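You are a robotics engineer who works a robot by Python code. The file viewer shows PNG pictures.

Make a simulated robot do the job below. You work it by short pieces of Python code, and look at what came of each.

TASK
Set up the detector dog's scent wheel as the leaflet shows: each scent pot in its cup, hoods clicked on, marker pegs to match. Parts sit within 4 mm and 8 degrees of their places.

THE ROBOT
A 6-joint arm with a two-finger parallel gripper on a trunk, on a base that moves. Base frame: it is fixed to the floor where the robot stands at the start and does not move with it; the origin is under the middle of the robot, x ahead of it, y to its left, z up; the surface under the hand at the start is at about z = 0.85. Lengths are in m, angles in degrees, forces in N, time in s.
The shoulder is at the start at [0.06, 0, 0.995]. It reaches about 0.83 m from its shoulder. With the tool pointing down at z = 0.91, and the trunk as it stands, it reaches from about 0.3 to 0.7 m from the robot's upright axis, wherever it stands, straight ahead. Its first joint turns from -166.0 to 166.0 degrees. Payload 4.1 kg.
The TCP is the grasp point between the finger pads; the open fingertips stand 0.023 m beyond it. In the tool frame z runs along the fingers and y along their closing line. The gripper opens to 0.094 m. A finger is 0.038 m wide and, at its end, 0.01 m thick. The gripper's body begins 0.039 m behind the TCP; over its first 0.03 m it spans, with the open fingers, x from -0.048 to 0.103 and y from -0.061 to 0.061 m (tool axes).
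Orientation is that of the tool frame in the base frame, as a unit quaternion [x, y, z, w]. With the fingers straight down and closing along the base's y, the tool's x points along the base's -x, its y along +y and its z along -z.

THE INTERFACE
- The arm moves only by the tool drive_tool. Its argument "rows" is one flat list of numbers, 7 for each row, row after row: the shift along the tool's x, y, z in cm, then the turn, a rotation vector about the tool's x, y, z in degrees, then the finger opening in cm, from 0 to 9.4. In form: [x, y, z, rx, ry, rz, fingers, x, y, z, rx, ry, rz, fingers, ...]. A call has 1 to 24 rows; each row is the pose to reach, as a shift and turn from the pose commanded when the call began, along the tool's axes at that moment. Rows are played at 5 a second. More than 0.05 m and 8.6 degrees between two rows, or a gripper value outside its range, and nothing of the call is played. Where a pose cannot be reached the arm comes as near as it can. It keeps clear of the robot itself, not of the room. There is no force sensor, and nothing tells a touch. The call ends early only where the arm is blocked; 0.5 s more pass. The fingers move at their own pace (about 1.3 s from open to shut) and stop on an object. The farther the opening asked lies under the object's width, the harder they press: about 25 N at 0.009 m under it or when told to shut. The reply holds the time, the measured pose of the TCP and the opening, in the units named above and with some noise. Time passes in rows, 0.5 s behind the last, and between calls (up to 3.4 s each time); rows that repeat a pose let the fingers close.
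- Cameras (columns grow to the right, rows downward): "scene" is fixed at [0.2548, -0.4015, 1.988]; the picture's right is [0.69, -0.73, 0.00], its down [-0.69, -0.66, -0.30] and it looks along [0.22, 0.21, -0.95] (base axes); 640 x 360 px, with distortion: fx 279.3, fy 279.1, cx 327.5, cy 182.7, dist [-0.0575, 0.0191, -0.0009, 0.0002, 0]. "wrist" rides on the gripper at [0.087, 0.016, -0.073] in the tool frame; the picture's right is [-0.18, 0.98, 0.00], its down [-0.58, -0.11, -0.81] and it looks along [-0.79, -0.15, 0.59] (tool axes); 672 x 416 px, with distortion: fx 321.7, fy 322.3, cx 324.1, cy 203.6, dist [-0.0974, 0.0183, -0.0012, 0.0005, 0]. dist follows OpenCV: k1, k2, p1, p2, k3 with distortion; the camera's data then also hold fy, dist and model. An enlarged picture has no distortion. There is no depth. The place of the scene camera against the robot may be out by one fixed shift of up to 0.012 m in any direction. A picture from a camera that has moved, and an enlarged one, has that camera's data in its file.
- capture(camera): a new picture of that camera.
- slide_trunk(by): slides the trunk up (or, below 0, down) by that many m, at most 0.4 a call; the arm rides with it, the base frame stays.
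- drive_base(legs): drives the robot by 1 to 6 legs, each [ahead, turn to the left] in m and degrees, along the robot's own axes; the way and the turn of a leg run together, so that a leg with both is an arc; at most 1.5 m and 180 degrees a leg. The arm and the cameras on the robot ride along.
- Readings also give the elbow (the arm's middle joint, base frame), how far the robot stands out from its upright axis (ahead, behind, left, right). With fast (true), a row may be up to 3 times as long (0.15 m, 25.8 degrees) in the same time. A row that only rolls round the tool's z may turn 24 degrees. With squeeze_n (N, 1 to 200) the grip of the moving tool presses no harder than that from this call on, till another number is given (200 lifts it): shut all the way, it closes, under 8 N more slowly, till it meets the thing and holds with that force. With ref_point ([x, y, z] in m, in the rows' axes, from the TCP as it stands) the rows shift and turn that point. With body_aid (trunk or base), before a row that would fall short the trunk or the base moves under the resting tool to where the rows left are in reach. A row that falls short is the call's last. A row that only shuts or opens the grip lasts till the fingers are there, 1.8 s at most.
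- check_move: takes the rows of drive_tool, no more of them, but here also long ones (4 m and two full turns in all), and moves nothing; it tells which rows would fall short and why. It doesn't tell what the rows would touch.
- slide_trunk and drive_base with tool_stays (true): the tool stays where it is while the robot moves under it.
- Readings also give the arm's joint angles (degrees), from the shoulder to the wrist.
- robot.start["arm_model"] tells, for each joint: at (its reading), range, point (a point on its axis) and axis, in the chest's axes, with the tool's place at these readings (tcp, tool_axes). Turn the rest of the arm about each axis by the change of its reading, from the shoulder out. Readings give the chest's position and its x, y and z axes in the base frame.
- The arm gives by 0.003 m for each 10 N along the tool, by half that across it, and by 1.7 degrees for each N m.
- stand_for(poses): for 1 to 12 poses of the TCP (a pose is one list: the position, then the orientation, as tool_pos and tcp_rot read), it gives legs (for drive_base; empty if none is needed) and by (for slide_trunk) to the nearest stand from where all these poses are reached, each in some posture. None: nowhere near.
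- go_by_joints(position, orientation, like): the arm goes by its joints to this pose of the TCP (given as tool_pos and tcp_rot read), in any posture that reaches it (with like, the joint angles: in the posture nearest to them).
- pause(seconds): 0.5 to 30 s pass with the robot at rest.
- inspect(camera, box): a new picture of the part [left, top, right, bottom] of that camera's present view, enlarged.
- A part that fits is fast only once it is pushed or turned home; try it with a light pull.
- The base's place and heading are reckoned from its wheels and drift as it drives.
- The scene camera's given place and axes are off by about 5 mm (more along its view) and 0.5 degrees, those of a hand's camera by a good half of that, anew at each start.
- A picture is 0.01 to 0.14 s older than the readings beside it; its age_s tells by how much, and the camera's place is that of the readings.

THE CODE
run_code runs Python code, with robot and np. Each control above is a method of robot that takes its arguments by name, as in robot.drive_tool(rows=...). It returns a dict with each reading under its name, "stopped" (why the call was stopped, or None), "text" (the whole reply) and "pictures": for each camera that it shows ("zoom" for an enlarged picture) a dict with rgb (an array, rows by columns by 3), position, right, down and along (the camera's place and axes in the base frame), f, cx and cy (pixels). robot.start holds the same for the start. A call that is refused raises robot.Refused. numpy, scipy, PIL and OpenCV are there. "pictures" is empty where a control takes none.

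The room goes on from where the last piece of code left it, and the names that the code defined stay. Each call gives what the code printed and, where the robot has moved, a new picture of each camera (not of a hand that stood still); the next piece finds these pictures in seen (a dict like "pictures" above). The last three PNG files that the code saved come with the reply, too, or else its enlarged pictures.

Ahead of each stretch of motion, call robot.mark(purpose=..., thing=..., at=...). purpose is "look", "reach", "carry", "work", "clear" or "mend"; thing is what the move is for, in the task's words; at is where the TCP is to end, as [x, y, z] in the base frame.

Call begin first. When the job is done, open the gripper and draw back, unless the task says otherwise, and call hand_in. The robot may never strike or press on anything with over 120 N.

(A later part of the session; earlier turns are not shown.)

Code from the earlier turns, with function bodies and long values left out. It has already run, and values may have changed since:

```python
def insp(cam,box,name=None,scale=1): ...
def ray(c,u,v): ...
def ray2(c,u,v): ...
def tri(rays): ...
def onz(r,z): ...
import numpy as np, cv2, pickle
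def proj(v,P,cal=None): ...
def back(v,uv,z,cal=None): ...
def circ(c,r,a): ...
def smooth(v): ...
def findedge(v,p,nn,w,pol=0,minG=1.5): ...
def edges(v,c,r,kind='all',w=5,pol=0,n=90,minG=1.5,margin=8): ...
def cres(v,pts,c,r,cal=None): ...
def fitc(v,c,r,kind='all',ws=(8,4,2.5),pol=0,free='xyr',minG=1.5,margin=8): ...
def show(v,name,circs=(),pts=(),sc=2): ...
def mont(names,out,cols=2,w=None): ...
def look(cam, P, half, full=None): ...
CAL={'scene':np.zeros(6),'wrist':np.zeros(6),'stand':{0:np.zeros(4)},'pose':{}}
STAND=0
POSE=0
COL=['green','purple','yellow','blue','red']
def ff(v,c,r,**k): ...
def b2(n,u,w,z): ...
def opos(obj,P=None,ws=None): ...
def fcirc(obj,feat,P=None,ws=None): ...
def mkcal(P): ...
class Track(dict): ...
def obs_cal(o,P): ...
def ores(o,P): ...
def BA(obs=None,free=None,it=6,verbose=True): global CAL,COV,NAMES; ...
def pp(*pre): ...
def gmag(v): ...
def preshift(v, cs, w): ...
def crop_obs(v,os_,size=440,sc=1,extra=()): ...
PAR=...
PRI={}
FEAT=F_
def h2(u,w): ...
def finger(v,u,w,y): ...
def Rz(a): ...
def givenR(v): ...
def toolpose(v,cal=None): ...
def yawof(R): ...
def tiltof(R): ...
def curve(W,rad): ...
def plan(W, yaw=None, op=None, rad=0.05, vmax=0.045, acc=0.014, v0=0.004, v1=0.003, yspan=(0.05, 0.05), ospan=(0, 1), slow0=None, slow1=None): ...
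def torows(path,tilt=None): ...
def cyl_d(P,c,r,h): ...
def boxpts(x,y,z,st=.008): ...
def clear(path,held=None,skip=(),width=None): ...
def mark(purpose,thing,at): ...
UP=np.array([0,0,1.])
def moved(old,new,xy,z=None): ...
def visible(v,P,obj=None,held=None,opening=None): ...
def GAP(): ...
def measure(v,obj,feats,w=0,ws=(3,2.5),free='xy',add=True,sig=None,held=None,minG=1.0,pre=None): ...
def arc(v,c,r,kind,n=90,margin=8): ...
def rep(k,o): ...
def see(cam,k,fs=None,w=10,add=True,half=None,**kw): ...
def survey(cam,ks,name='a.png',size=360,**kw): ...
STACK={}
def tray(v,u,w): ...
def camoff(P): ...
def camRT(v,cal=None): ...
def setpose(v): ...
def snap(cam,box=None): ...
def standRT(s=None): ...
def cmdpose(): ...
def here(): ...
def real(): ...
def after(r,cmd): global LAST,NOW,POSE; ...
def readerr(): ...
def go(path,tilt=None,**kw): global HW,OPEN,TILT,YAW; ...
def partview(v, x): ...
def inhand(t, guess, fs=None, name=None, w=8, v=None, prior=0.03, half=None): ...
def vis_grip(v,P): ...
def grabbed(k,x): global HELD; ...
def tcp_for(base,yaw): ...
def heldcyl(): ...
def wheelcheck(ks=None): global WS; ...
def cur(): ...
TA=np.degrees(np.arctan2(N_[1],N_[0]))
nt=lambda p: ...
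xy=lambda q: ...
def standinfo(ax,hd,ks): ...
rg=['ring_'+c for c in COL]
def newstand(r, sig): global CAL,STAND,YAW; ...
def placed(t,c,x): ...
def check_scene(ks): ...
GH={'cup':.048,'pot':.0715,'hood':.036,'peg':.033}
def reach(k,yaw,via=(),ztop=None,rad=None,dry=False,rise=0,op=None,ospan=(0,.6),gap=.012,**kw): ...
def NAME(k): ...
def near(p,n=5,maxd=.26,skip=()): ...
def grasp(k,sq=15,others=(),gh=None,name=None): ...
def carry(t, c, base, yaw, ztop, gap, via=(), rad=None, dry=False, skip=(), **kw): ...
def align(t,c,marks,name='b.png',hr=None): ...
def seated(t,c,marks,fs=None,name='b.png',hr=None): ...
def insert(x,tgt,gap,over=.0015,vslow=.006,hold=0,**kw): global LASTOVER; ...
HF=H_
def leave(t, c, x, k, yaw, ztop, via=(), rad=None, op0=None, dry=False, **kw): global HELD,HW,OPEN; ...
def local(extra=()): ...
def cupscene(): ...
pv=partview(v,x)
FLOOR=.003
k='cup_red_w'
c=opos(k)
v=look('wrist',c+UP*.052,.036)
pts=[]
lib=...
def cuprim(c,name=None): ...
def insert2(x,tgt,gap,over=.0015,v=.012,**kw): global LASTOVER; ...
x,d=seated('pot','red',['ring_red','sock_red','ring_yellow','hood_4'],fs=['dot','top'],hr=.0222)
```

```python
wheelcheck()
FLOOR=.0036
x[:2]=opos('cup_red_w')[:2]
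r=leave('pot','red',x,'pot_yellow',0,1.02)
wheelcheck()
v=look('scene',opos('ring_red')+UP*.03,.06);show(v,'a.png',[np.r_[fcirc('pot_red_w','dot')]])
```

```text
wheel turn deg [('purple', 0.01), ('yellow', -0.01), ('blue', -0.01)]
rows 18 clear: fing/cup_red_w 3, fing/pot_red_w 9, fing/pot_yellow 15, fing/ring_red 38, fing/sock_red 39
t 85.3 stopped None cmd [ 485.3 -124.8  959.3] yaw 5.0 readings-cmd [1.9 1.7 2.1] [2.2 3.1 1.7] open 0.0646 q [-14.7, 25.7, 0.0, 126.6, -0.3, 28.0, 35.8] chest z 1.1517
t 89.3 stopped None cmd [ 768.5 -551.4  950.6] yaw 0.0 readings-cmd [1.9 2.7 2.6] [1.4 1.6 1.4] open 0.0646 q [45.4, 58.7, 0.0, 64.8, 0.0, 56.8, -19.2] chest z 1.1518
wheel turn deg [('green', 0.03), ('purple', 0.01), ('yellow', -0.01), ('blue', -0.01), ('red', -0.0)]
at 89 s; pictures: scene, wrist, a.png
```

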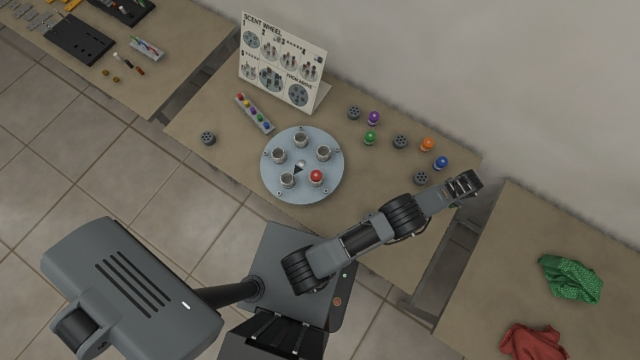

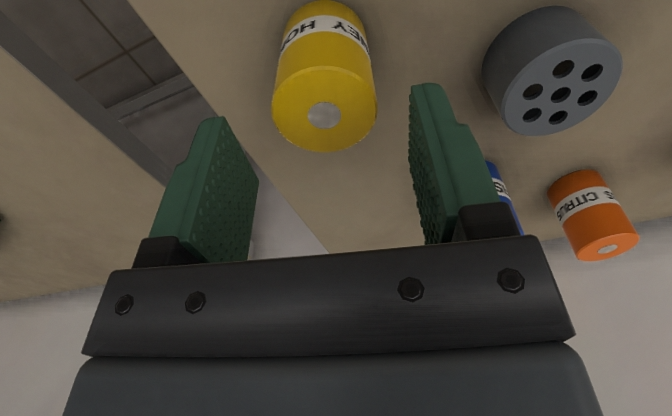

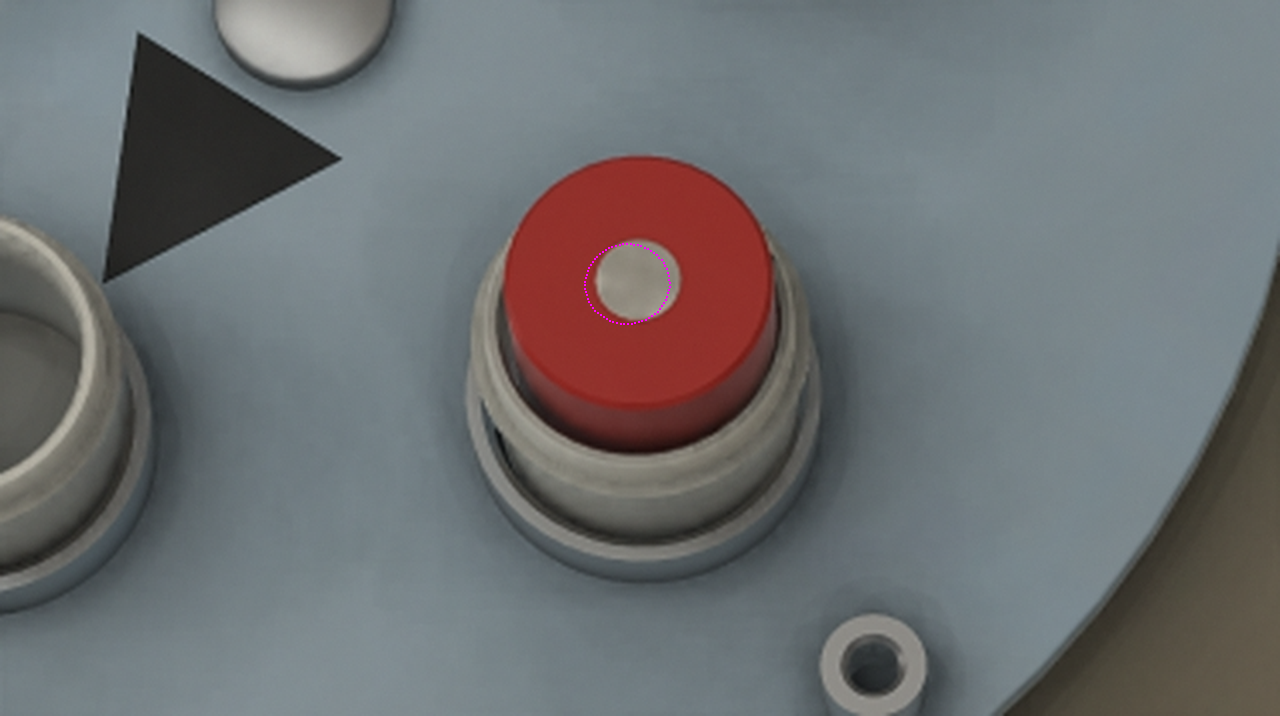

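```python
o=measure(v,'pot_red_w',['dot'],w=14,add=False);rep('pot',o);PAR['pot_red_w.x']+=o[0]['d'][0];PAR['pot_red_w.y']+=o[0]['d'][1]
STACK.update({'cup_%s_w'%c:('ring_'+c,) for c in COL})
o=measure(v,'cup_red_w',['rimn','beadlo'],w=0,ws=(5,3,2.5),add=False);rep('cup',o)
r,x=grasp('pot_yellow',others=['hood_3','pot_orange'])
assert abs(r['opening']-.0434)<.002
r=carry('pot','yellow',opos('cup_yellow_w')+UP*FLOOR,15,1.06,.05-FLOOR+.007,rad=[(.10,.09),(.09,.035)])
x=align('pot','yellow',['ring_yellow','sock_yellow','ring_blue','sock_blue','pot_green','pot_purple','peg_blue','hood_1'],hr=.0222)
cuprim('yellow','c.png')
print('pot - cup',(x[:3]-opos('cup_yellow_w'))*1000,'lean',np.degrees(x[3:]),'tracking',(real()[0]-here()[0])*1000)
```

```text
pot dot[1.71 -0.67 n120/120 e0.06]
cup rimn[0.84 -0.53 n56/56 e0.07] beadlo[1.06 -0.18 n43/60 e0.15]
pot_yellow dot[-0.80 0.09 n120/120 e0.33] top[-1.41 0.20 n57/60 e0.42]
hood_3 hole[-1.05 -0.73 n120/120 e0.11] sh[-0.87 -0.57 n56/60 e0.36] bot[-0.66 -0.50 n57/60 e0.23]
pot_orange top[-1.31 -1.41 n24/25 e0.14]
BA chi 30.1 obs 6 par 6 bad []
tracking [0.33 0.07 0.91]
rows 4 clear: fing/pot_yellow 10, body/pot_yellow 44, fing/hood_3 46, body/hood_3 77, body/pot_blue 82
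t 91.7 stopped None cmd [ 768.2 -551.5  921.7] yaw 0.0 readings-cmd [2.6 2.6 2.1] [2.4 1.4 2.4] open 0.0431 q [45.4, 61.9, 0.0, 64.0, -0.1, 54.4, -19.3] chest z 1.1518
in hand: tool frame [ 0.04 -0.13 69.9 ] lean (tool x,y) deg [ 0.1  -0.13] {'dot': (120, 0.21), 'bot': (60, 0.07), 'lab1': (58, 0.06), 'lab2': (60, 0.06)}
rows 21 clear: held/cup_yellow_w 7, held/ring_yellow 43, held/cup_blue_w 50, held/sock_yellow 53, fing/cup_yellow_w 54
t 96.3 stopped None cmd [ 565.    42.6 1015. ] yaw 15.0 readings-cmd [0.8 2.8 1.5] [1.7 1.3 1.9] open 0.0431 q [-22.8, 42.3, 0.0, 83.2, 0.1, 54.9, 33.8] chest z 1.1518
wheel turn deg [('purple', 0.01), ('blue', -0.01), ('red', -0.0)]
ring_yellow top_out[-0.59 0.43 n15/18 e0.44]
sock_yellow low_out[-0.75 0.48 n30/33 e0.18]
ring_blue top_out[-1.01 0.81 n52/62 e0.32] low_out[-0.98 0.89 n27/41 e0.12]
sock_blue top_out[-1.51 1.28 n33/33 e0.20]
pot_green dot[-2.37 1.77 n42/42 e0.05] top[-2.19 2.10 n26/28 e0.27]
BA chi 14.9 obs 7 par 6 bad []
po36.0 0.84(0.10); po36.1 0.40(0.11); po36.2 0.64(0.09); po36.3 -4.42(0.43); po36.4 1.25(0.46); po36.5 -0.42(0.21)
in hand: tool frame [ 0.07 -0.16 69.82] lean (tool x,y) deg [ 0.07 -0.11] {'dot': (120, 0.29), 'bot': (60, 0.12), 'lab1': (60, 0.07), 'lab2': (60, 0.07)}
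cup bore moved [-0.65 -0.15] 27 0.48 free r 23.85
pot - cup [ 1.2933 -0.1509 57.5806] lean [-0.1242  0.0326] tracking [0.7491 0.0376 0.499 ]
at 96 s; pictures: scene, wrist, a.png, b.png, c.png
```

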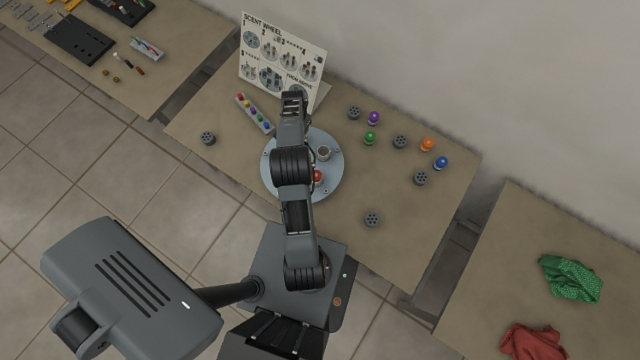

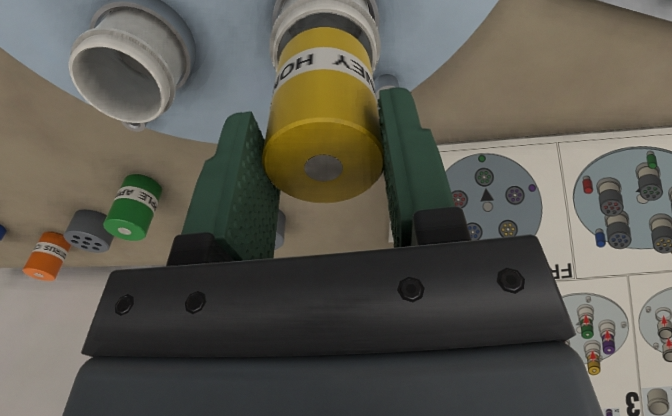

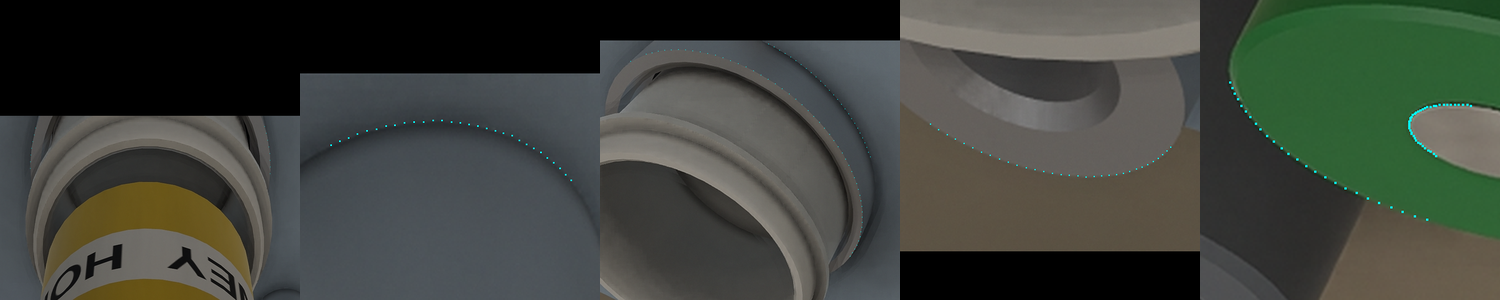

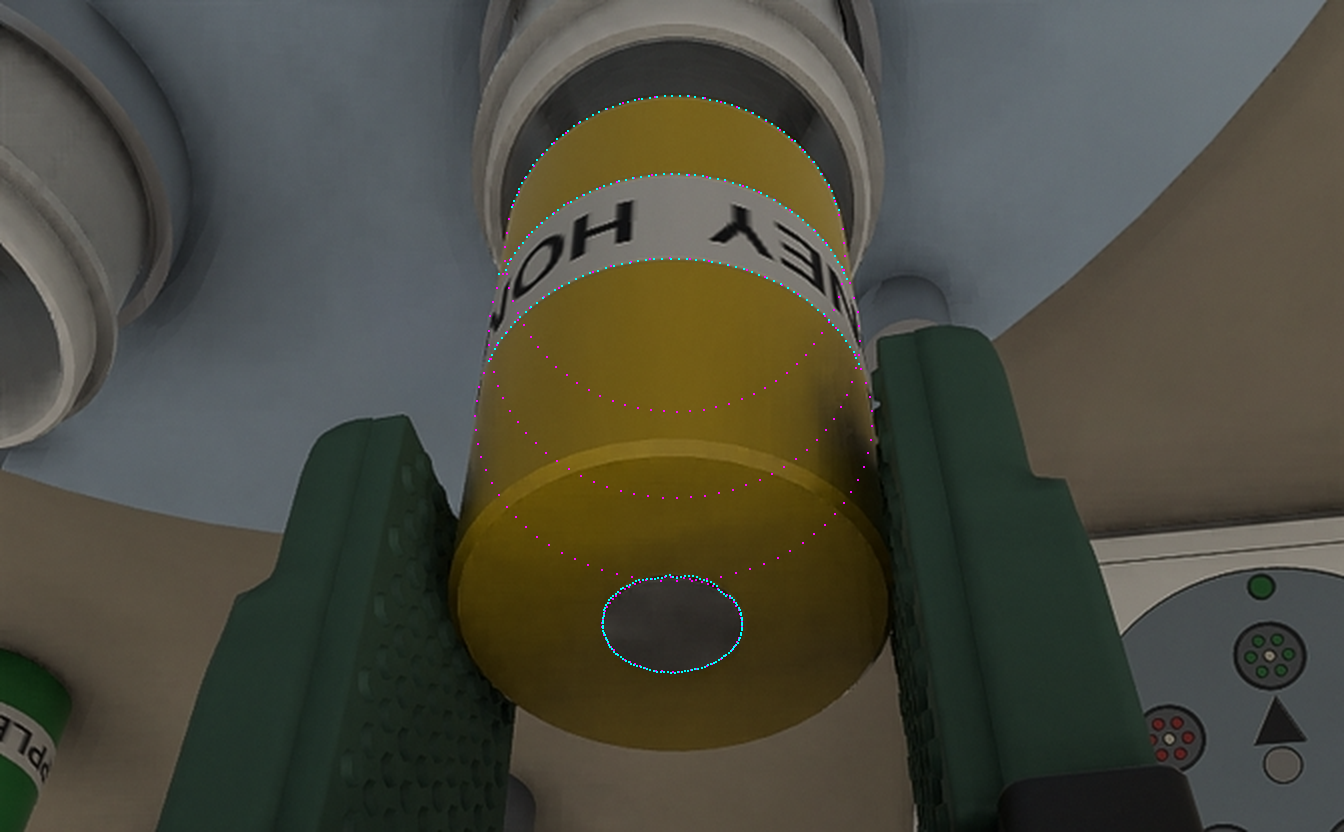

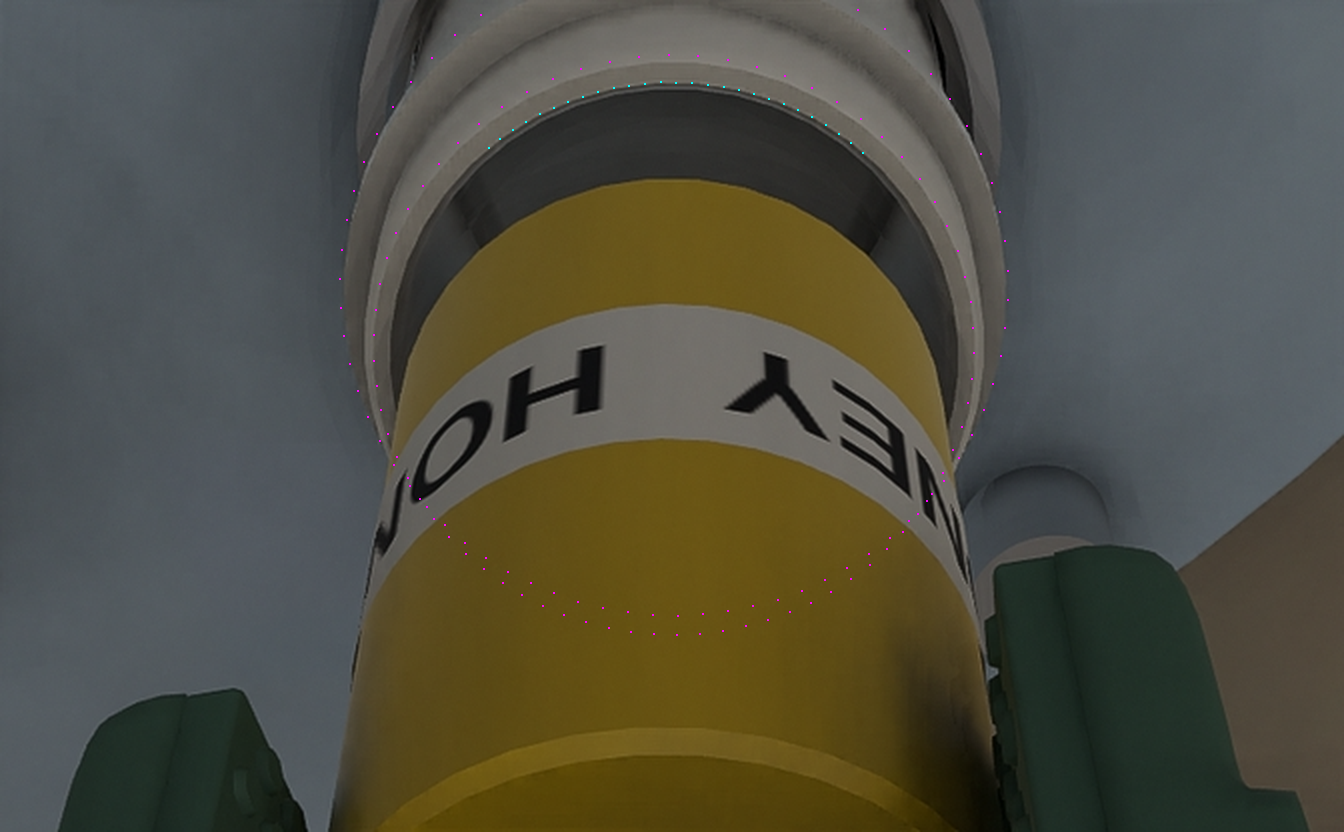

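```python
PAR['cup_yellow_w.x']+=.00065;PAR['cup_yellow_w.y']+=.00015
def cuprim(c,name=None):
    k='cup_%s_w'%c;cc=opos(k);v=look('wrist',cc+UP*.052,.036);res=[]
    for z,r_ in((.0491,.0229),(.0499,.0238)):
        for ws in((3,2.5),(9,5,3,2.5)):
            xx,p_,e=fitc(v,cc+UP*z,r_,(-70,70),ws,1,'xy',minG=1)
            res.append((len(p_)*(1-e),z,xx[:2],p_,e))
    b=max(res,key=lambda q:q[0]);print('cup bore',[(q[1],np.round((q[2]-cc[:2])*1000,2).tolist(),len(q[3]),round(float(q[4]),2)) for q in res])
    if len(b[3])>30 and b[4]<.4: PAR[k+'.x'],PAR[k+'.y']=b[2]
    else: print('kept')
    if name: show(v,name,[np.r_[opos(k)+UP*.0499,.025],np.r_[opos(k)+UP*.0419,.0286]],[b[3]])
cuprim('yellow')
def damp(x,f=.4):
    y=x.copy();y[:2]-=f*(real()[0]-here()[0])[:2];return y
r=insert2(damp(x),opos('cup_yellow_w')+UP*FLOOR,.007,over=.001)
x,d=seated('pot','yellow',['ring_yellow','ring_blue','sock_blue','pot_green'],fs=['dot','top'],hr=.0222)
assert abs(d[2]-FLOOR)<.0012 and np.hypot(*d[:2])<.0025
r=leave('pot','yellow',x,'pot_green',15,1.02)
```

```text
cup bore [(0.0491, [-0.12, -0.09], 37, 0.25), (0.0491, [-0.66, -0.17], 25, 0.49), (0.0499, [0.0, -0.11], 44, 0.17), (0.0499, [0.0, -0.11], 44, 0.17)]
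insert by [ -0.34   0.21 -53.98] lean [-0.12  0.03]
t 98.4 stopped None cmd [564.6  42.8 960. ] yaw 15.0 readings-cmd [0.3 2.2 3.5] [2.  2.1 3.2] open 0.0431 q [-22.9, 47.8, 0.0, 83.7, 0.1, 48.9, 33.9] chest z 1.1519
ring_yellow top_out[0.32 0.37 n55/56 e0.30] low_out[0.29 0.39 n35/55 e0.12]
ring_blue top_out[0.23 0.68 n60/62 e0.40] low_out[0.24 0.70 n46/60 e0.12]
pot_green top[0.12 1.22 n21/22 e0.19]
BA chi 8.0 obs 5 par 6 bad []
po37.0 0.52(0.16); po37.1 0.19(0.21); po37.2 2.10(0.13); po37.3 -5.36(1.32); po37.4 2.17(0.93); po37.5 -1.14(0.43)
in hand: tool frame [ 0.53 -0.23 69.74] lean (tool x,y) deg [-0.11 -0.01] {'dot': (120, 0.49), 'top': (43, 0.37)}
part - place [-0.19 -0.85  4.06] lean [-0.33  0.23]
rows 14 clear: fing/cup_yellow_w 4, fing/pot_yellow_w 9, fing/pot_green 15, fing/ring_yellow 39, fing/cup_blue_w 40
t 99.1 stopped None cmd [564.6  42.8 960. ] yaw 15.0 readings-cmd [1.  1.8 0.6] [1.8 2.5 1.5] open 0.0641 q [-22.9, 48.0, 0.0, 83.7, 0.0, 48.6, 33.9] chest z 1.1518
t 102.4 stopped None cmd [ 781.9 -158.9  950.6] yaw 15.0 readings-cmd [1.4 3.5 0.5] [1.4 2.3 1.6] open 0.0641 q [6.6, 61.8, 0.0, 59.0, -0.2, 59.6, 4.6] chest z 1.1518
at 102 s; pictures: scene, wrist, b.png
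```

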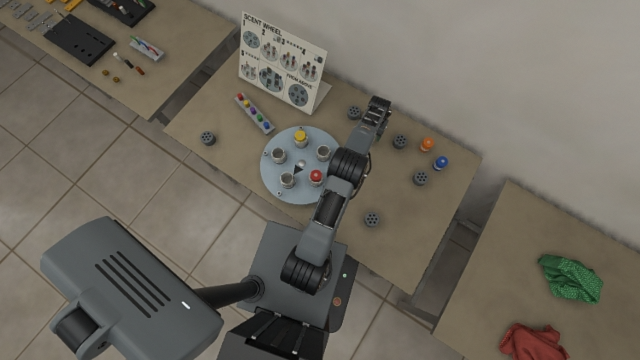

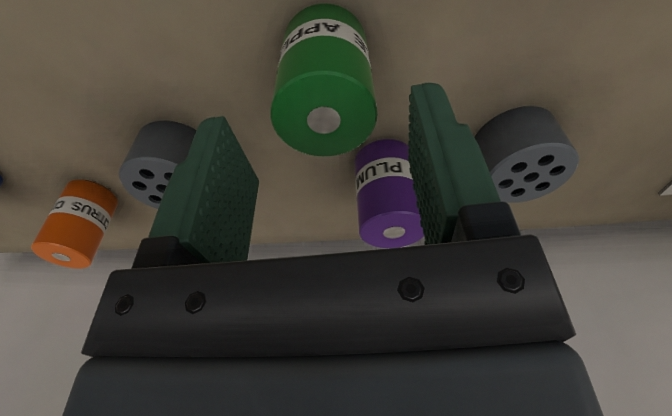

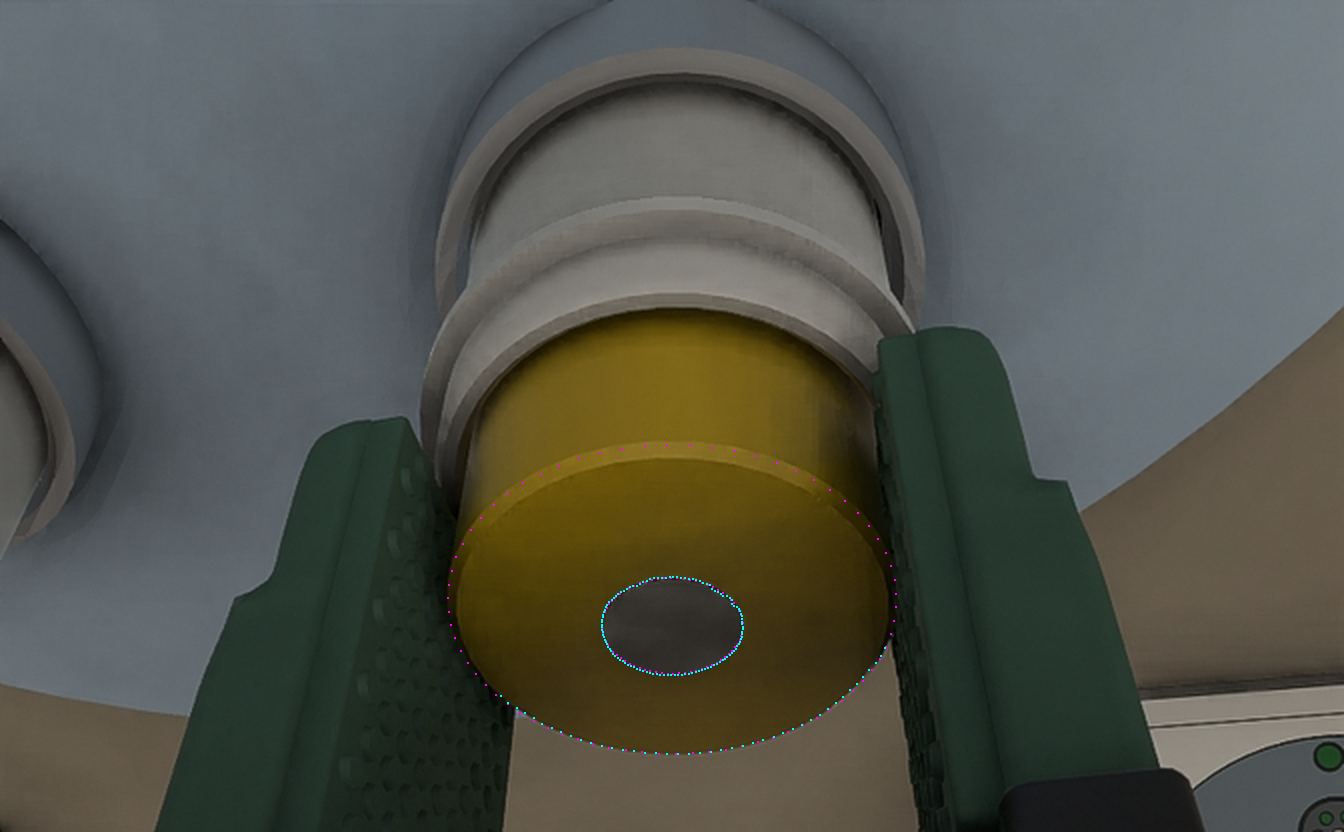

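```python
FLOOR=.0039
r,x=grasp('pot_green',others=['hood_1','hood_2','pot_purple','pot_orange'])
assert abs(r['opening']-.0434)<.002
r=carry('pot','green',opos('cup_green_w')+UP*FLOOR,25,1.06,.05-FLOOR+.007,rad=[(.09,.06),(.06,.035)])
x=align('pot','green',['ring_green','ring_red','ring_purple','sock_red','sock_purple','sock_green','peg_blue','peg_green'],hr=.0222,name=None)
cuprim('green','c.png')
print('pot - cup',(x[:3]-opos('cup_green_w'))*1000,'lean',np.degrees(x[3:]),'tracking',(real()[0]-here()[0])*1000)
```

```text
pot_green dot[1.66 -0.20 n120/120 e0.48] top[1.61 -0.11 n42/60 e0.38]
hood_1 sh[2.29 1.79 n30/31 e0.17] bot[2.04 1.61 n33/33 e0.18]
hood_2 sh[1.65 -0.76 n23/24 e0.20] bot[1.56 -0.47 n31/31 e0.10]
pot_purple dot[3.30 0.76 n120/120 e0.46] top[3.54 1.03 n18/19 e0.22]
pot_orange dot[1.91 -1.14 n120/120 e0.16] top[2.45 -1.07 n42/43 e0.23]
BA chi 51.7 obs 10 par 6 bad []
tracking [-0.65  0.28 -1.09]
rows 3 clear: fing/pot_green 9, body/pot_green 46, body/pot_purple 52, fing/pot_purple 54, fing/hood_2 60
t 104.5 stopped None cmd [ 782.5 -159.2  923.7] yaw 15.0 readings-cmd [-0.2  2.   0.1] [1.6 2.8 0.3] open 0.0432 q [6.7, 65.0, 0.0, 57.8, -0.2, 57.6, 4.5] chest z 1.1518
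in hand: tool frame [ 0.2   0.05 70.47] lean (tool x,y) deg [ 0.09 -0.34] {'dot': (120, 0.09), 'bot': (60, 0.18), 'lab1': (60, 0.07), 'lab2': (60, 0.06)}
rows 17 clear: held/cup_green_w 7, held/pot_red_w 34, held/ring_green 43, held/cup_blue_w 51, held/cup_red_w 51
t 108.4 stopped None cmd [ 401.5  -45.6 1015.6] yaw 25.0 readings-cmd [ 1.  -0.4  2.5] [ 0.5 -0.   3.2] open 0.0432 q [-33.2, 17.5, 0.0, 125.1, -0.1, 37.4, 34.4] chest z 1.1518
wheel turn deg [('yellow', -0.01), ('blue', -0.01), ('red', -0.0)]
ring_green top_out[-0.86 0.46 n14/17 e0.56]
ring_red top_out[-1.45 0.98 n47/48 e0.32] low_out[-1.48 0.93 n53/56 e0.15]
ring_purple top_out[-1.51 -0.00 n34/34 e0.16] low_out[-1.55 0.07 n31/35 e0.12]
sock_red top_in[-1.52 1.39 n115/120 e0.51] top_out[-1.50 1.36 n62/120 e0.41]
sock_purple top_in[-1.61 -0.20 n119/120 e0.30] top_out[-1.65 -0.21 n107/120 e0.44]
peg_blue top[-1.44 -0.03 n25/35 e0.45] bot[-2.49 -1.22 n20/33 e0.56]
peg_green top[-1.70 -0.08 n34/60 e0.48] bot[-2.91 -1.08 n43/58 e0.29]
BA chi 137.1 obs 13 par 6 bad [('peg_blue', 'top', 'w', 41, np.float64(3.1)), ('peg_blue', 'bot', 'w', 41, np.float64(10.5)), ('peg_green', 'bot', 'w', 41, np.float64(12.4))]
BA chi 47.9 obs 11 par 6 bad []
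po41.0 0.99(0.08); po41.1 -0.02(0.05); po41.2 1.13(0.05); po41.3 -1.57(0.12); po41.4 0.91(0.37); po41.5 -2.05(0.11)
in hand: tool frame [ 0.19  0.04 70.39] lean (tool x,y) deg [ 0.12 -0.29] {'dot': (120, 0.11), 'bot': (60, 0.16), 'lab1': (60, 0.05), 'lab2': (60, 0.07)}
cup bore [(0.0491, [0.38, -0.13], 42, 0.21), (0.0491, [-0.07, 0.28], 24, 0.44), (0.0499, [0.5, -0.11], 35, 0.1), (0.0499, [0.99, -0.25], 26, 0.4)]
pot - cup [ 0.5408 -0.3013 58.0921] lean [0.2264 0.0626] tracking [ 0.9684 -0.3114  1.0202]
at 108 s; pictures: scene, wrist, c.png
```

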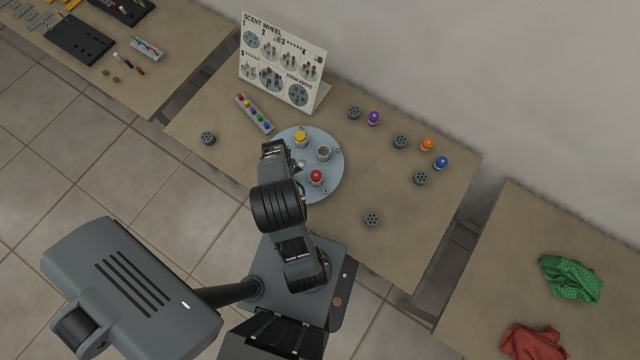

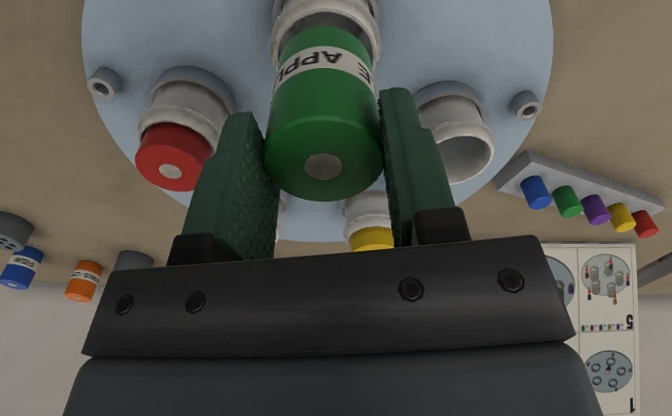

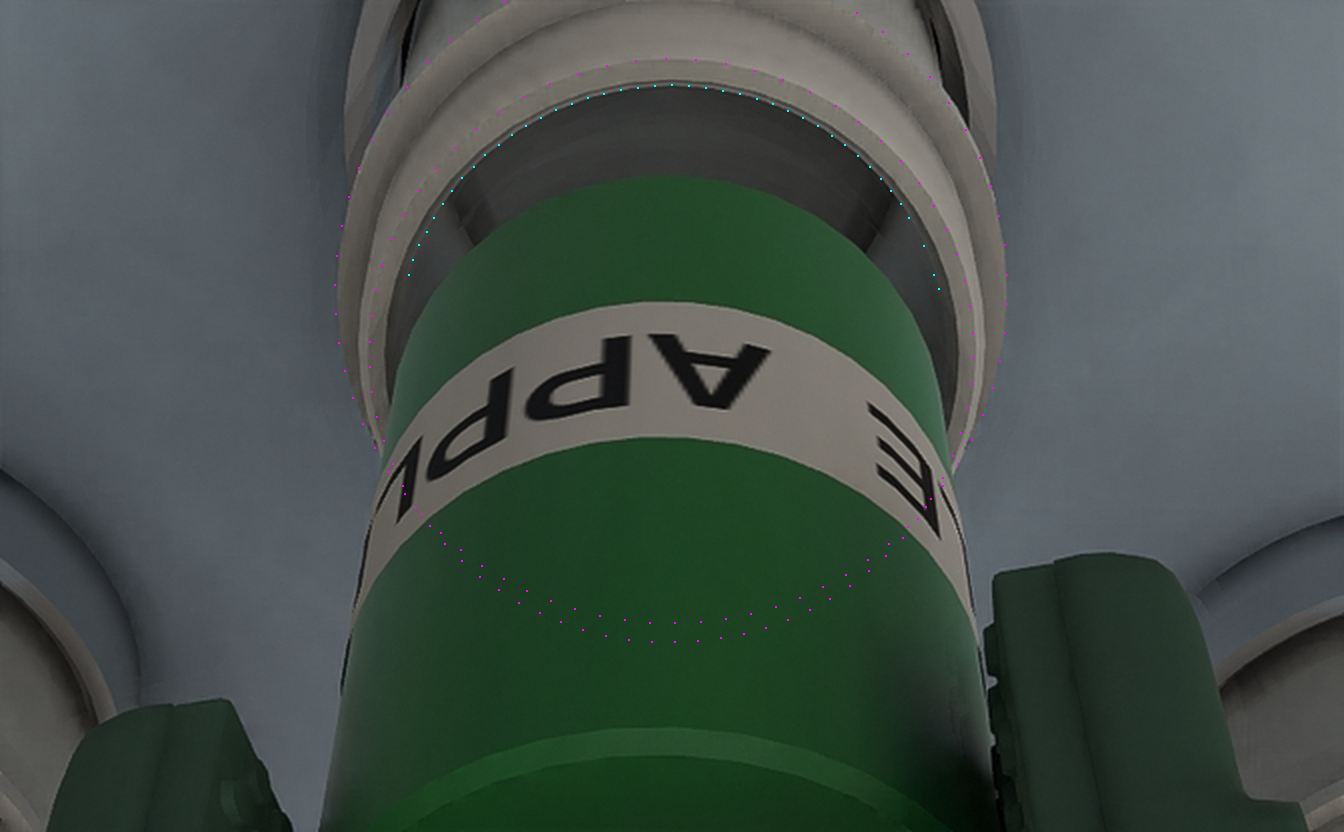

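```python
r=insert2(damp(x),opos('cup_green_w')+UP*FLOOR,.007,over=.001)
x,d=seated('pot','green',['ring_green','ring_red','sock_red','sock_purple','ring_purple'],fs=['dot','top'],hr=.0222)
Rs,ts=standRT();hd=np.degrees(CAL['stand'][STAND][2])-TA;ax=nt(ts);print(ax,hd)
f=np.array([np.cos(np.radians(hd)),np.sin(np.radians(hd))]);l=np.array([-f[1],f[0]])
for dd in (.07,.08,.09):
    standinfo(ax+f*dd,hd,['pot_blue','pot_purple','hood_1','hood_2','hood_3','hood_4','sock_green','sock_red']+rg)
    print('leg in robot frame',(np.array([.316,-.698])-ax-f*dd)@f,(np.array([.316,-.698])-ax-f*dd)@l)
```

```text
insert by [ -0.15   0.18 -54.19] lean [0.23 0.06]
t 110.2 stopped None cmd [401.3 -45.4 960.4] yaw 25.0 readings-cmd [-0.3  1.9  4.2] [0.6 1.4 3.1] open 0.0432 q [-33.3, 26.0, 0.0, 125.2, -0.1, 29.0, 34.5] chest z 1.1519
ring_green top_out[0.58 -0.34 n55/57 e0.24] low_out[0.49 -0.35 n29/44 e0.14]
ring_red top_out[0.05 0.01 n40/40 e0.23] low_out[0.03 -0.05 n42/42 e0.11]
sock_red top_in[-0.13 0.32 n114/120 e0.51] top_out[-0.09 0.32 n79/120 e0.43] low_out[-0.05 0.19 n43/60 e0.37]
sock_purple top_in[0.31 -0.93 n117/120 e0.26] top_out[0.34 -0.92 n115/120 e0.47] low_out[0.32 -0.84 n50/60 e0.25]
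ring_purple low_out[0.25 -0.71 n21/23 e0.13]
BA chi 10.3 obs 11 par 6 bad []
po42.0 -0.21(0.12); po42.1 0.31(0.07); po42.2 2.19(0.12); po42.3 -1.61(0.23); po42.4 -3.14(0.90); po42.5 -2.09(0.16)
in hand: tool frame [ 0.09 -0.14 70.81] lean (tool x,y) deg [-0.15 -0.21] {'dot': (120, 0.15), 'top': (44, 0.25)}
part - place [0.79 0.42 3.89] lean [0.04 0.05]
[ 0.0884 -0.4074] 15.423609240216848
axis [ 0.1559 -0.3888] hd 15.423609240216848 pot_blue r0.635(0.56,-0.39) pot_purple r0.628(0.68,-0.06) hood_1 r0.639(0.70,0.03) hood_2 r0.595(0.62,-0.20) hood_3 r0.530(0.48,-0.32) hood_4 r0.254(0.25,-0.17) sock_green r0.276(0.23,0.22) sock_red r0.241(0.30,0.04) ring_green r0.306(0.29,0.20) ring_purple r0.421(0.38,0.27) ring_yellow r0.467(0.48,0.21) ring_blue r0.400(0.45,0.10) ring_red r0.288(0.33,0.09)
  wheel gap to plate front 0.03329930425047989
leg in robot frame 0.07213437242074393 -0.3406738933238815
axis [ 0.1655 -0.3861] hd 15.423609240216848 pot_blue r0.627(0.55,-0.39) pot_purple r0.618(0.67,-0.06) hood_1 r0.629(0.69,0.03) hood_2 r0.585(0.61,-0.20) hood_3 r0.522(0.47,-0.32) hood_4 r0.246(0.24,-0.17) sock_green r0.270(0.22,0.22) sock_red r0.231(0.29,0.04) ring_green r0.299(0.28,0.20) ring_purple r0.414(0.37,0.27) ring_yellow r0.458(0.47,0.21) ring_blue r0.390(0.44,0.10) ring_red r0.278(0.32,0.09)
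  wheel gap to plate front 0.02329930425047988
leg in robot frame 0.06213437242074395 -0.3406738933238815
axis [ 0.1751 -0.3835] hd 15.423609240216848 pot_blue r0.619(0.54,-0.39) pot_purple r0.608(0.66,-0.06) hood_1 r0.619(0.68,0.03) hood_2 r0.576(0.60,-0.20) hood_3 r0.514(0.46,-0.32) hood_4 r0.239(0.23,-0.17) sock_green r0.264(0.21,0.22) sock_red r0.222(0.28,0.04) ring_green r0.291(0.27,0.20) ring_purple r0.406(0.36,0.27) ring_yellow r0.449(0.46,0.21) ring_blue r0.380(0.43,0.10) ring_red r0.269(0.31,0.09)
  wheel gap to plate front 0.01329930425047987
leg in robot frame 0.05213437242074397 -0.3406738933238815
at 110 s; pictures: scene, wrist, b.png
```

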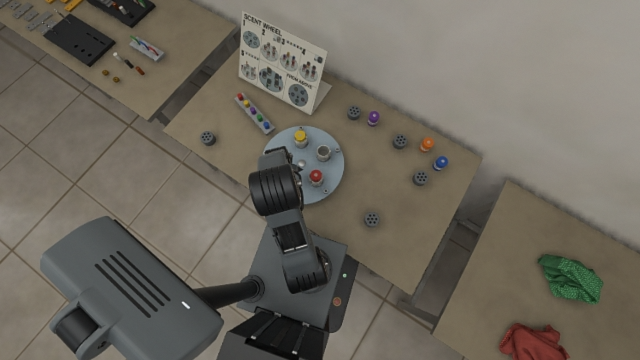

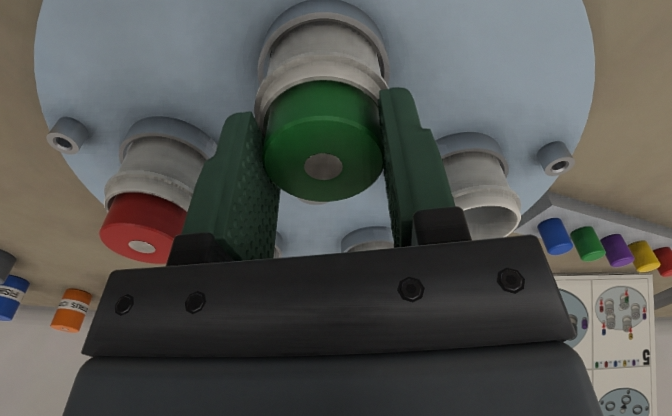

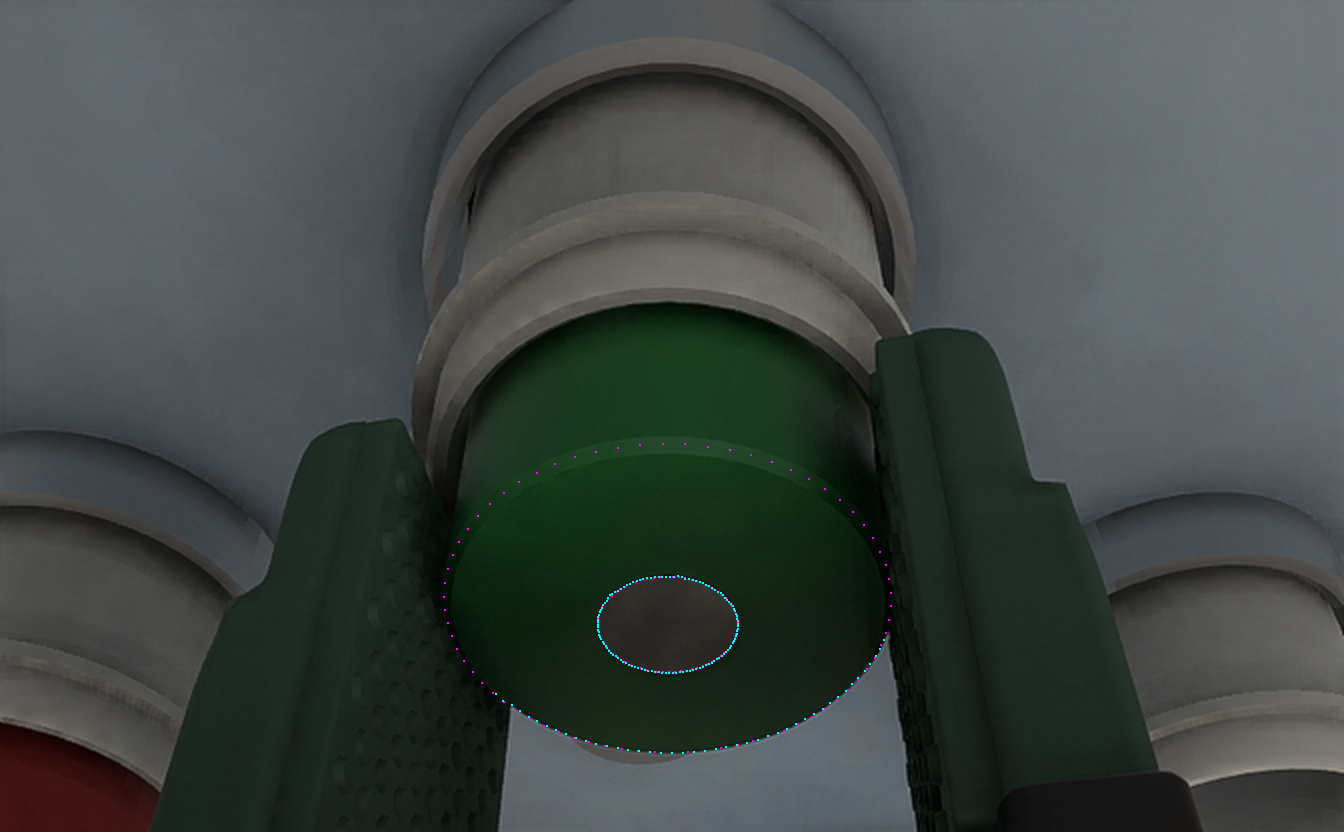

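```python
hdr=CAL['stand'][STAND][2];F=np.array([np.cos(hdr),np.sin(hdr),0])
def can(pts):
    rows=torows([(np.array(p),y,6.4) for p,y in pts]);return robot.check_move(rows=rows)['text']
for dd in(.075,.08):
  for k,yw in[('hood_1',25),('pot_blue',0),('pot_purple',20)]:
    g=opos(k)+UP*GH[k.split('_')[0]]-F*dd;print(dd,k,can([(np.r_[.62,-.2,1.04],20),(g+UP*.1,yw),(g+UP*.03,yw),(g-UP*.002,yw)]))
for c in COL:
    g=opos('ring_'+c)+UP*.07-F*.08;print(c,can([(np.r_[.52,-.1,1.04],25),(g+UP*.1,25),(g,25)]))
```

```text
0.075 hood_1 every row is in reach
0.075 pot_blue every row is in reach
0.075 pot_purple every row is in reach
0.08 hood_1 every row is in reach
0.08 pot_blue every row is in reach
0.08 pot_purple every row is in reach
green every row is in reach
purple every row is in reach
yellow every row is in reach
blue every row is in reach
red every row is in reach
at 110 s; pictures: scene, wrist
```

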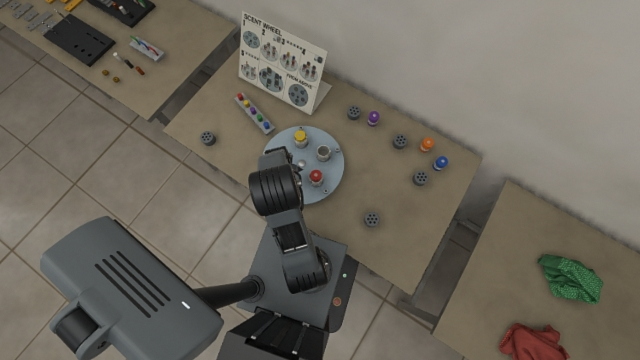

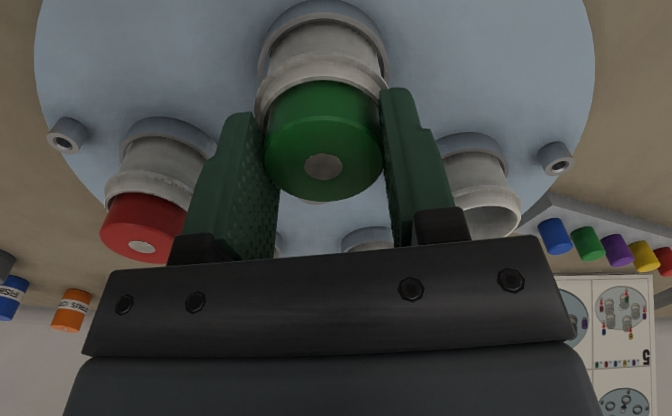

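```python
pk=placed('pot','green',x);HELD=None;p,y,R=here()
mark('clear','green scent pot',p+UP*.05);go([(p,y,6.4)])
g=opos('pot_purple')+UP*GH['pot'];h=np.r_[(g-F*.08)[:2],.97]
path=plan([np.r_[p[:2],1.025],np.r_[h[:2],1.025],h],yaw=20,rad=[(.045,.07),(.12,.05)])
assert clear(path)>.003
mark('reach','purple scent pot',g);go(path)
r=robot.drive_base(legs=[[0.08,0]]);newstand(r,[.005,.005,.01,.0005])
```

```text
t 111.0 stopped None cmd [401.3 -45.4 960.4] yaw 25.0 readings-cmd [0.9 2.7 2.2] [1.1 1.3 2.6] open 0.0642 q [-33.3, 26.3, 0.0, 125.2, -0.1, 28.6, 34.5] chest z 1.1518
rows 15 clear: fing/cup_green_w 4, fing/pot_green_w 9, fing/cup_red_w 37, fing/ring_green 39, fing/pot_red_w 39
t 114.5 stopped None cmd [ 795.2 -143.1  970. ] yaw 20.0 readings-cmd [1.9 1.9 1.3] [2.9 1.4 1.9] open 0.0642 q [5.8, 64.4, 0.0, 50.3, 0.1, 65.7, -0.1] chest z 1.1518
t 115.6 stopped None odo [0.231, -0.3431, 26.7] chest [ 0.2287 -0.3425  1.1532] 26.467683549261487 cmd [ 867.6 -107.4  970.8] yaw 20.0 readings-cmd [ 0.2 -0.2  1.7] [-0.4 -0.8  1.7] [-0.583, 0.007]
at 116 s; pictures: scene, wrist
```

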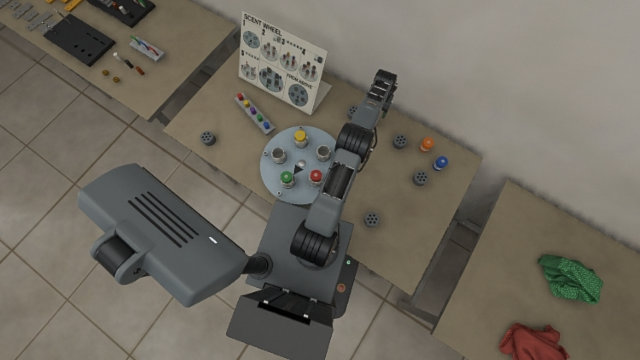

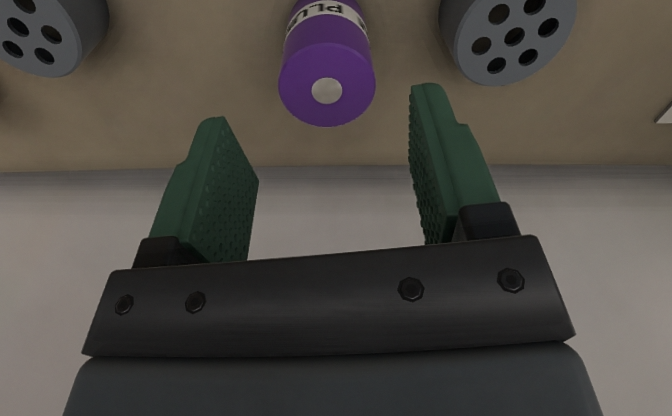

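```python
PAR['st%d.3'%STAND]=PAR['st2.3'];PRI['st%d.3'%STAND]=(PAR['st2.3'],.001);CAL=mkcal(PAR)
survey('wrist',['hood_1','hood_2','pot_purple'],name=None,w=20)
local(['st']);pp('st%d'%STAND,'po%d.'%POSE)
r,x=grasp('pot_purple')
assert abs(r['opening']-.0434)<.002
r=carry('pot','purple',opos('cup_purple_w')+UP*FLOOR,40,1.06,.05-FLOOR+.007,rad=[(.09,.08),(.06,.035)])
x=align('pot','purple',['ring_purple','ring_yellow','sock_yellow','sock_purple','ring_blue','sock_blue','hood_1','hood_L'],hr=.0222,name=None)
cuprim('purple','c.png')
print('pot - cup',(x[:3]-opos('cup_purple_w'))*1000,'lean',np.degrees(x[3:]),'tracking',(real()[0]-here()[0])*1000)
```

```text
hood_1 hole[1.18 2.02 n119/120 e0.49] sh[1.15 1.98 n26/28 e0.21] bot[1.23 1.96 n12/17 e0.16]
hood_2 hole[0.21 1.50 n114/120 e0.49] sh[0.16 1.53 n29/30 e0.24] bot[0.24 1.56 n18/21 e0.28]
pot_purple dot[0.91 1.77 n120/120 e0.21] top[0.56 1.82 n47/60 e0.35]
BA chi 34.0 obs 8 par 10 bad []
po45.0 0.00(0.50); po45.1 -0.04(0.50); po45.2 -0.04(0.45); po45.3 0.32(0.43); po45.4 0.21(0.99); po45.5 0.21(1.18); st3.0 234.63(0.59); st3.1 -352.41(0.84); st3.2 458.34(1.20); st3.3 159.55(0.45)
pot_purple dot[0.05 -0.02 n120/120 e0.13] top[-0.34 0.01 n46/60 e0.31]
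BA chi 53.5 obs 10 par 6 bad []
tracking [-0.05 -0.01 -0.03]
rows 5 clear: fing/pot_purple 10, fing/hood_1 24, body/pot_purple 45, body/hood_1 73, fing/hood_2 76
t 118.0 stopped None cmd [ 867.1 -108.   922.6] yaw 20.2 readings-cmd [ 1.7  0.4 -0. ] [ 0.9 -0.   0.5] open 0.0433 q [5.7, 69.7, 0.0, 48.6, 0.0, 62.0, 0.1] chest z 1.152
in hand: tool frame [ 0.33 -0.25 70.18] lean (tool x,y) deg [ 0.03 -0.03] {'dot': (120, 0.09), 'bot': (60, 0.17), 'lab1': (60, 0.05), 'lab2': (60, 0.07)}
rows 18 clear: held/cup_purple_w 7, held/pot_yellow_w 33, fing/hood_1 35, held/hood_1 42, held/ring_purple 43
t 122.0 stopped None cmd [ 450.7   58.9 1015.3] yaw 40.0 readings-cmd [-1.2 -1.7  2.9] [-0.1 -2.9  1.7] open 0.0433 q [-40.7, 24.7, 0.0, 113.5, 0.5, 41.8, 26.3] chest z 1.152
wheel turn deg [('yellow', -0.01), ('blue', -0.01), ('red', -0.0)]
ring_purple top_out[-0.07 -0.81 n11/17 e0.66]
ring_yellow top_out[-1.36 -0.98 n19/19 e0.15] low_out[-1.18 -1.12 n26/32 e0.13]
sock_purple top_out[-0.36 -1.58 n55/120 e0.42] low_out[-0.30 -1.24 n37/60 e0.40]
ring_blue top_in[-1.26 -0.47 n20/20 e0.09] top_out[-1.21 -0.52 n53/64 e0.34] low_out[-1.17 -0.61 n46/60 e0.19]
BA chi 54.9 obs 8 par 6 bad [('sock_purple', 'low_out', 'w', 47, np.float64(3.2))]
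po47.0 0.14(0.13); po47.1 0.49(0.13); po47.2 1.10(0.10); po47.3 1.65(0.58); po47.4 -0.35(0.66); po47.5 1.15(0.24)
in hand: tool frame [ 0.33 -0.26 70.08] lean (tool x,y) deg [ 0.07 -0.02] {'dot': (120, 0.07), 'bot': (60, 0.16), 'lab1': (60, 0.05), 'lab2': (60, 0.05)}
cup bore [(0.0491, [-0.17, -0.14], 25, 0.22), (0.0491, [-0.65, -0.35], 24, 0.41), (0.0499, [-0.03, -0.08], 40, 0.27), (0.0499, [-0.03, -0.08], 40, 0.27)]
pot - cup [ 0.1717  0.8868 58.301 ] lean [ 0.1609 -0.0613] tracking [0.1165 0.6944 1.1989]
at 122 s; pictures: scene, wrist, c.png
```

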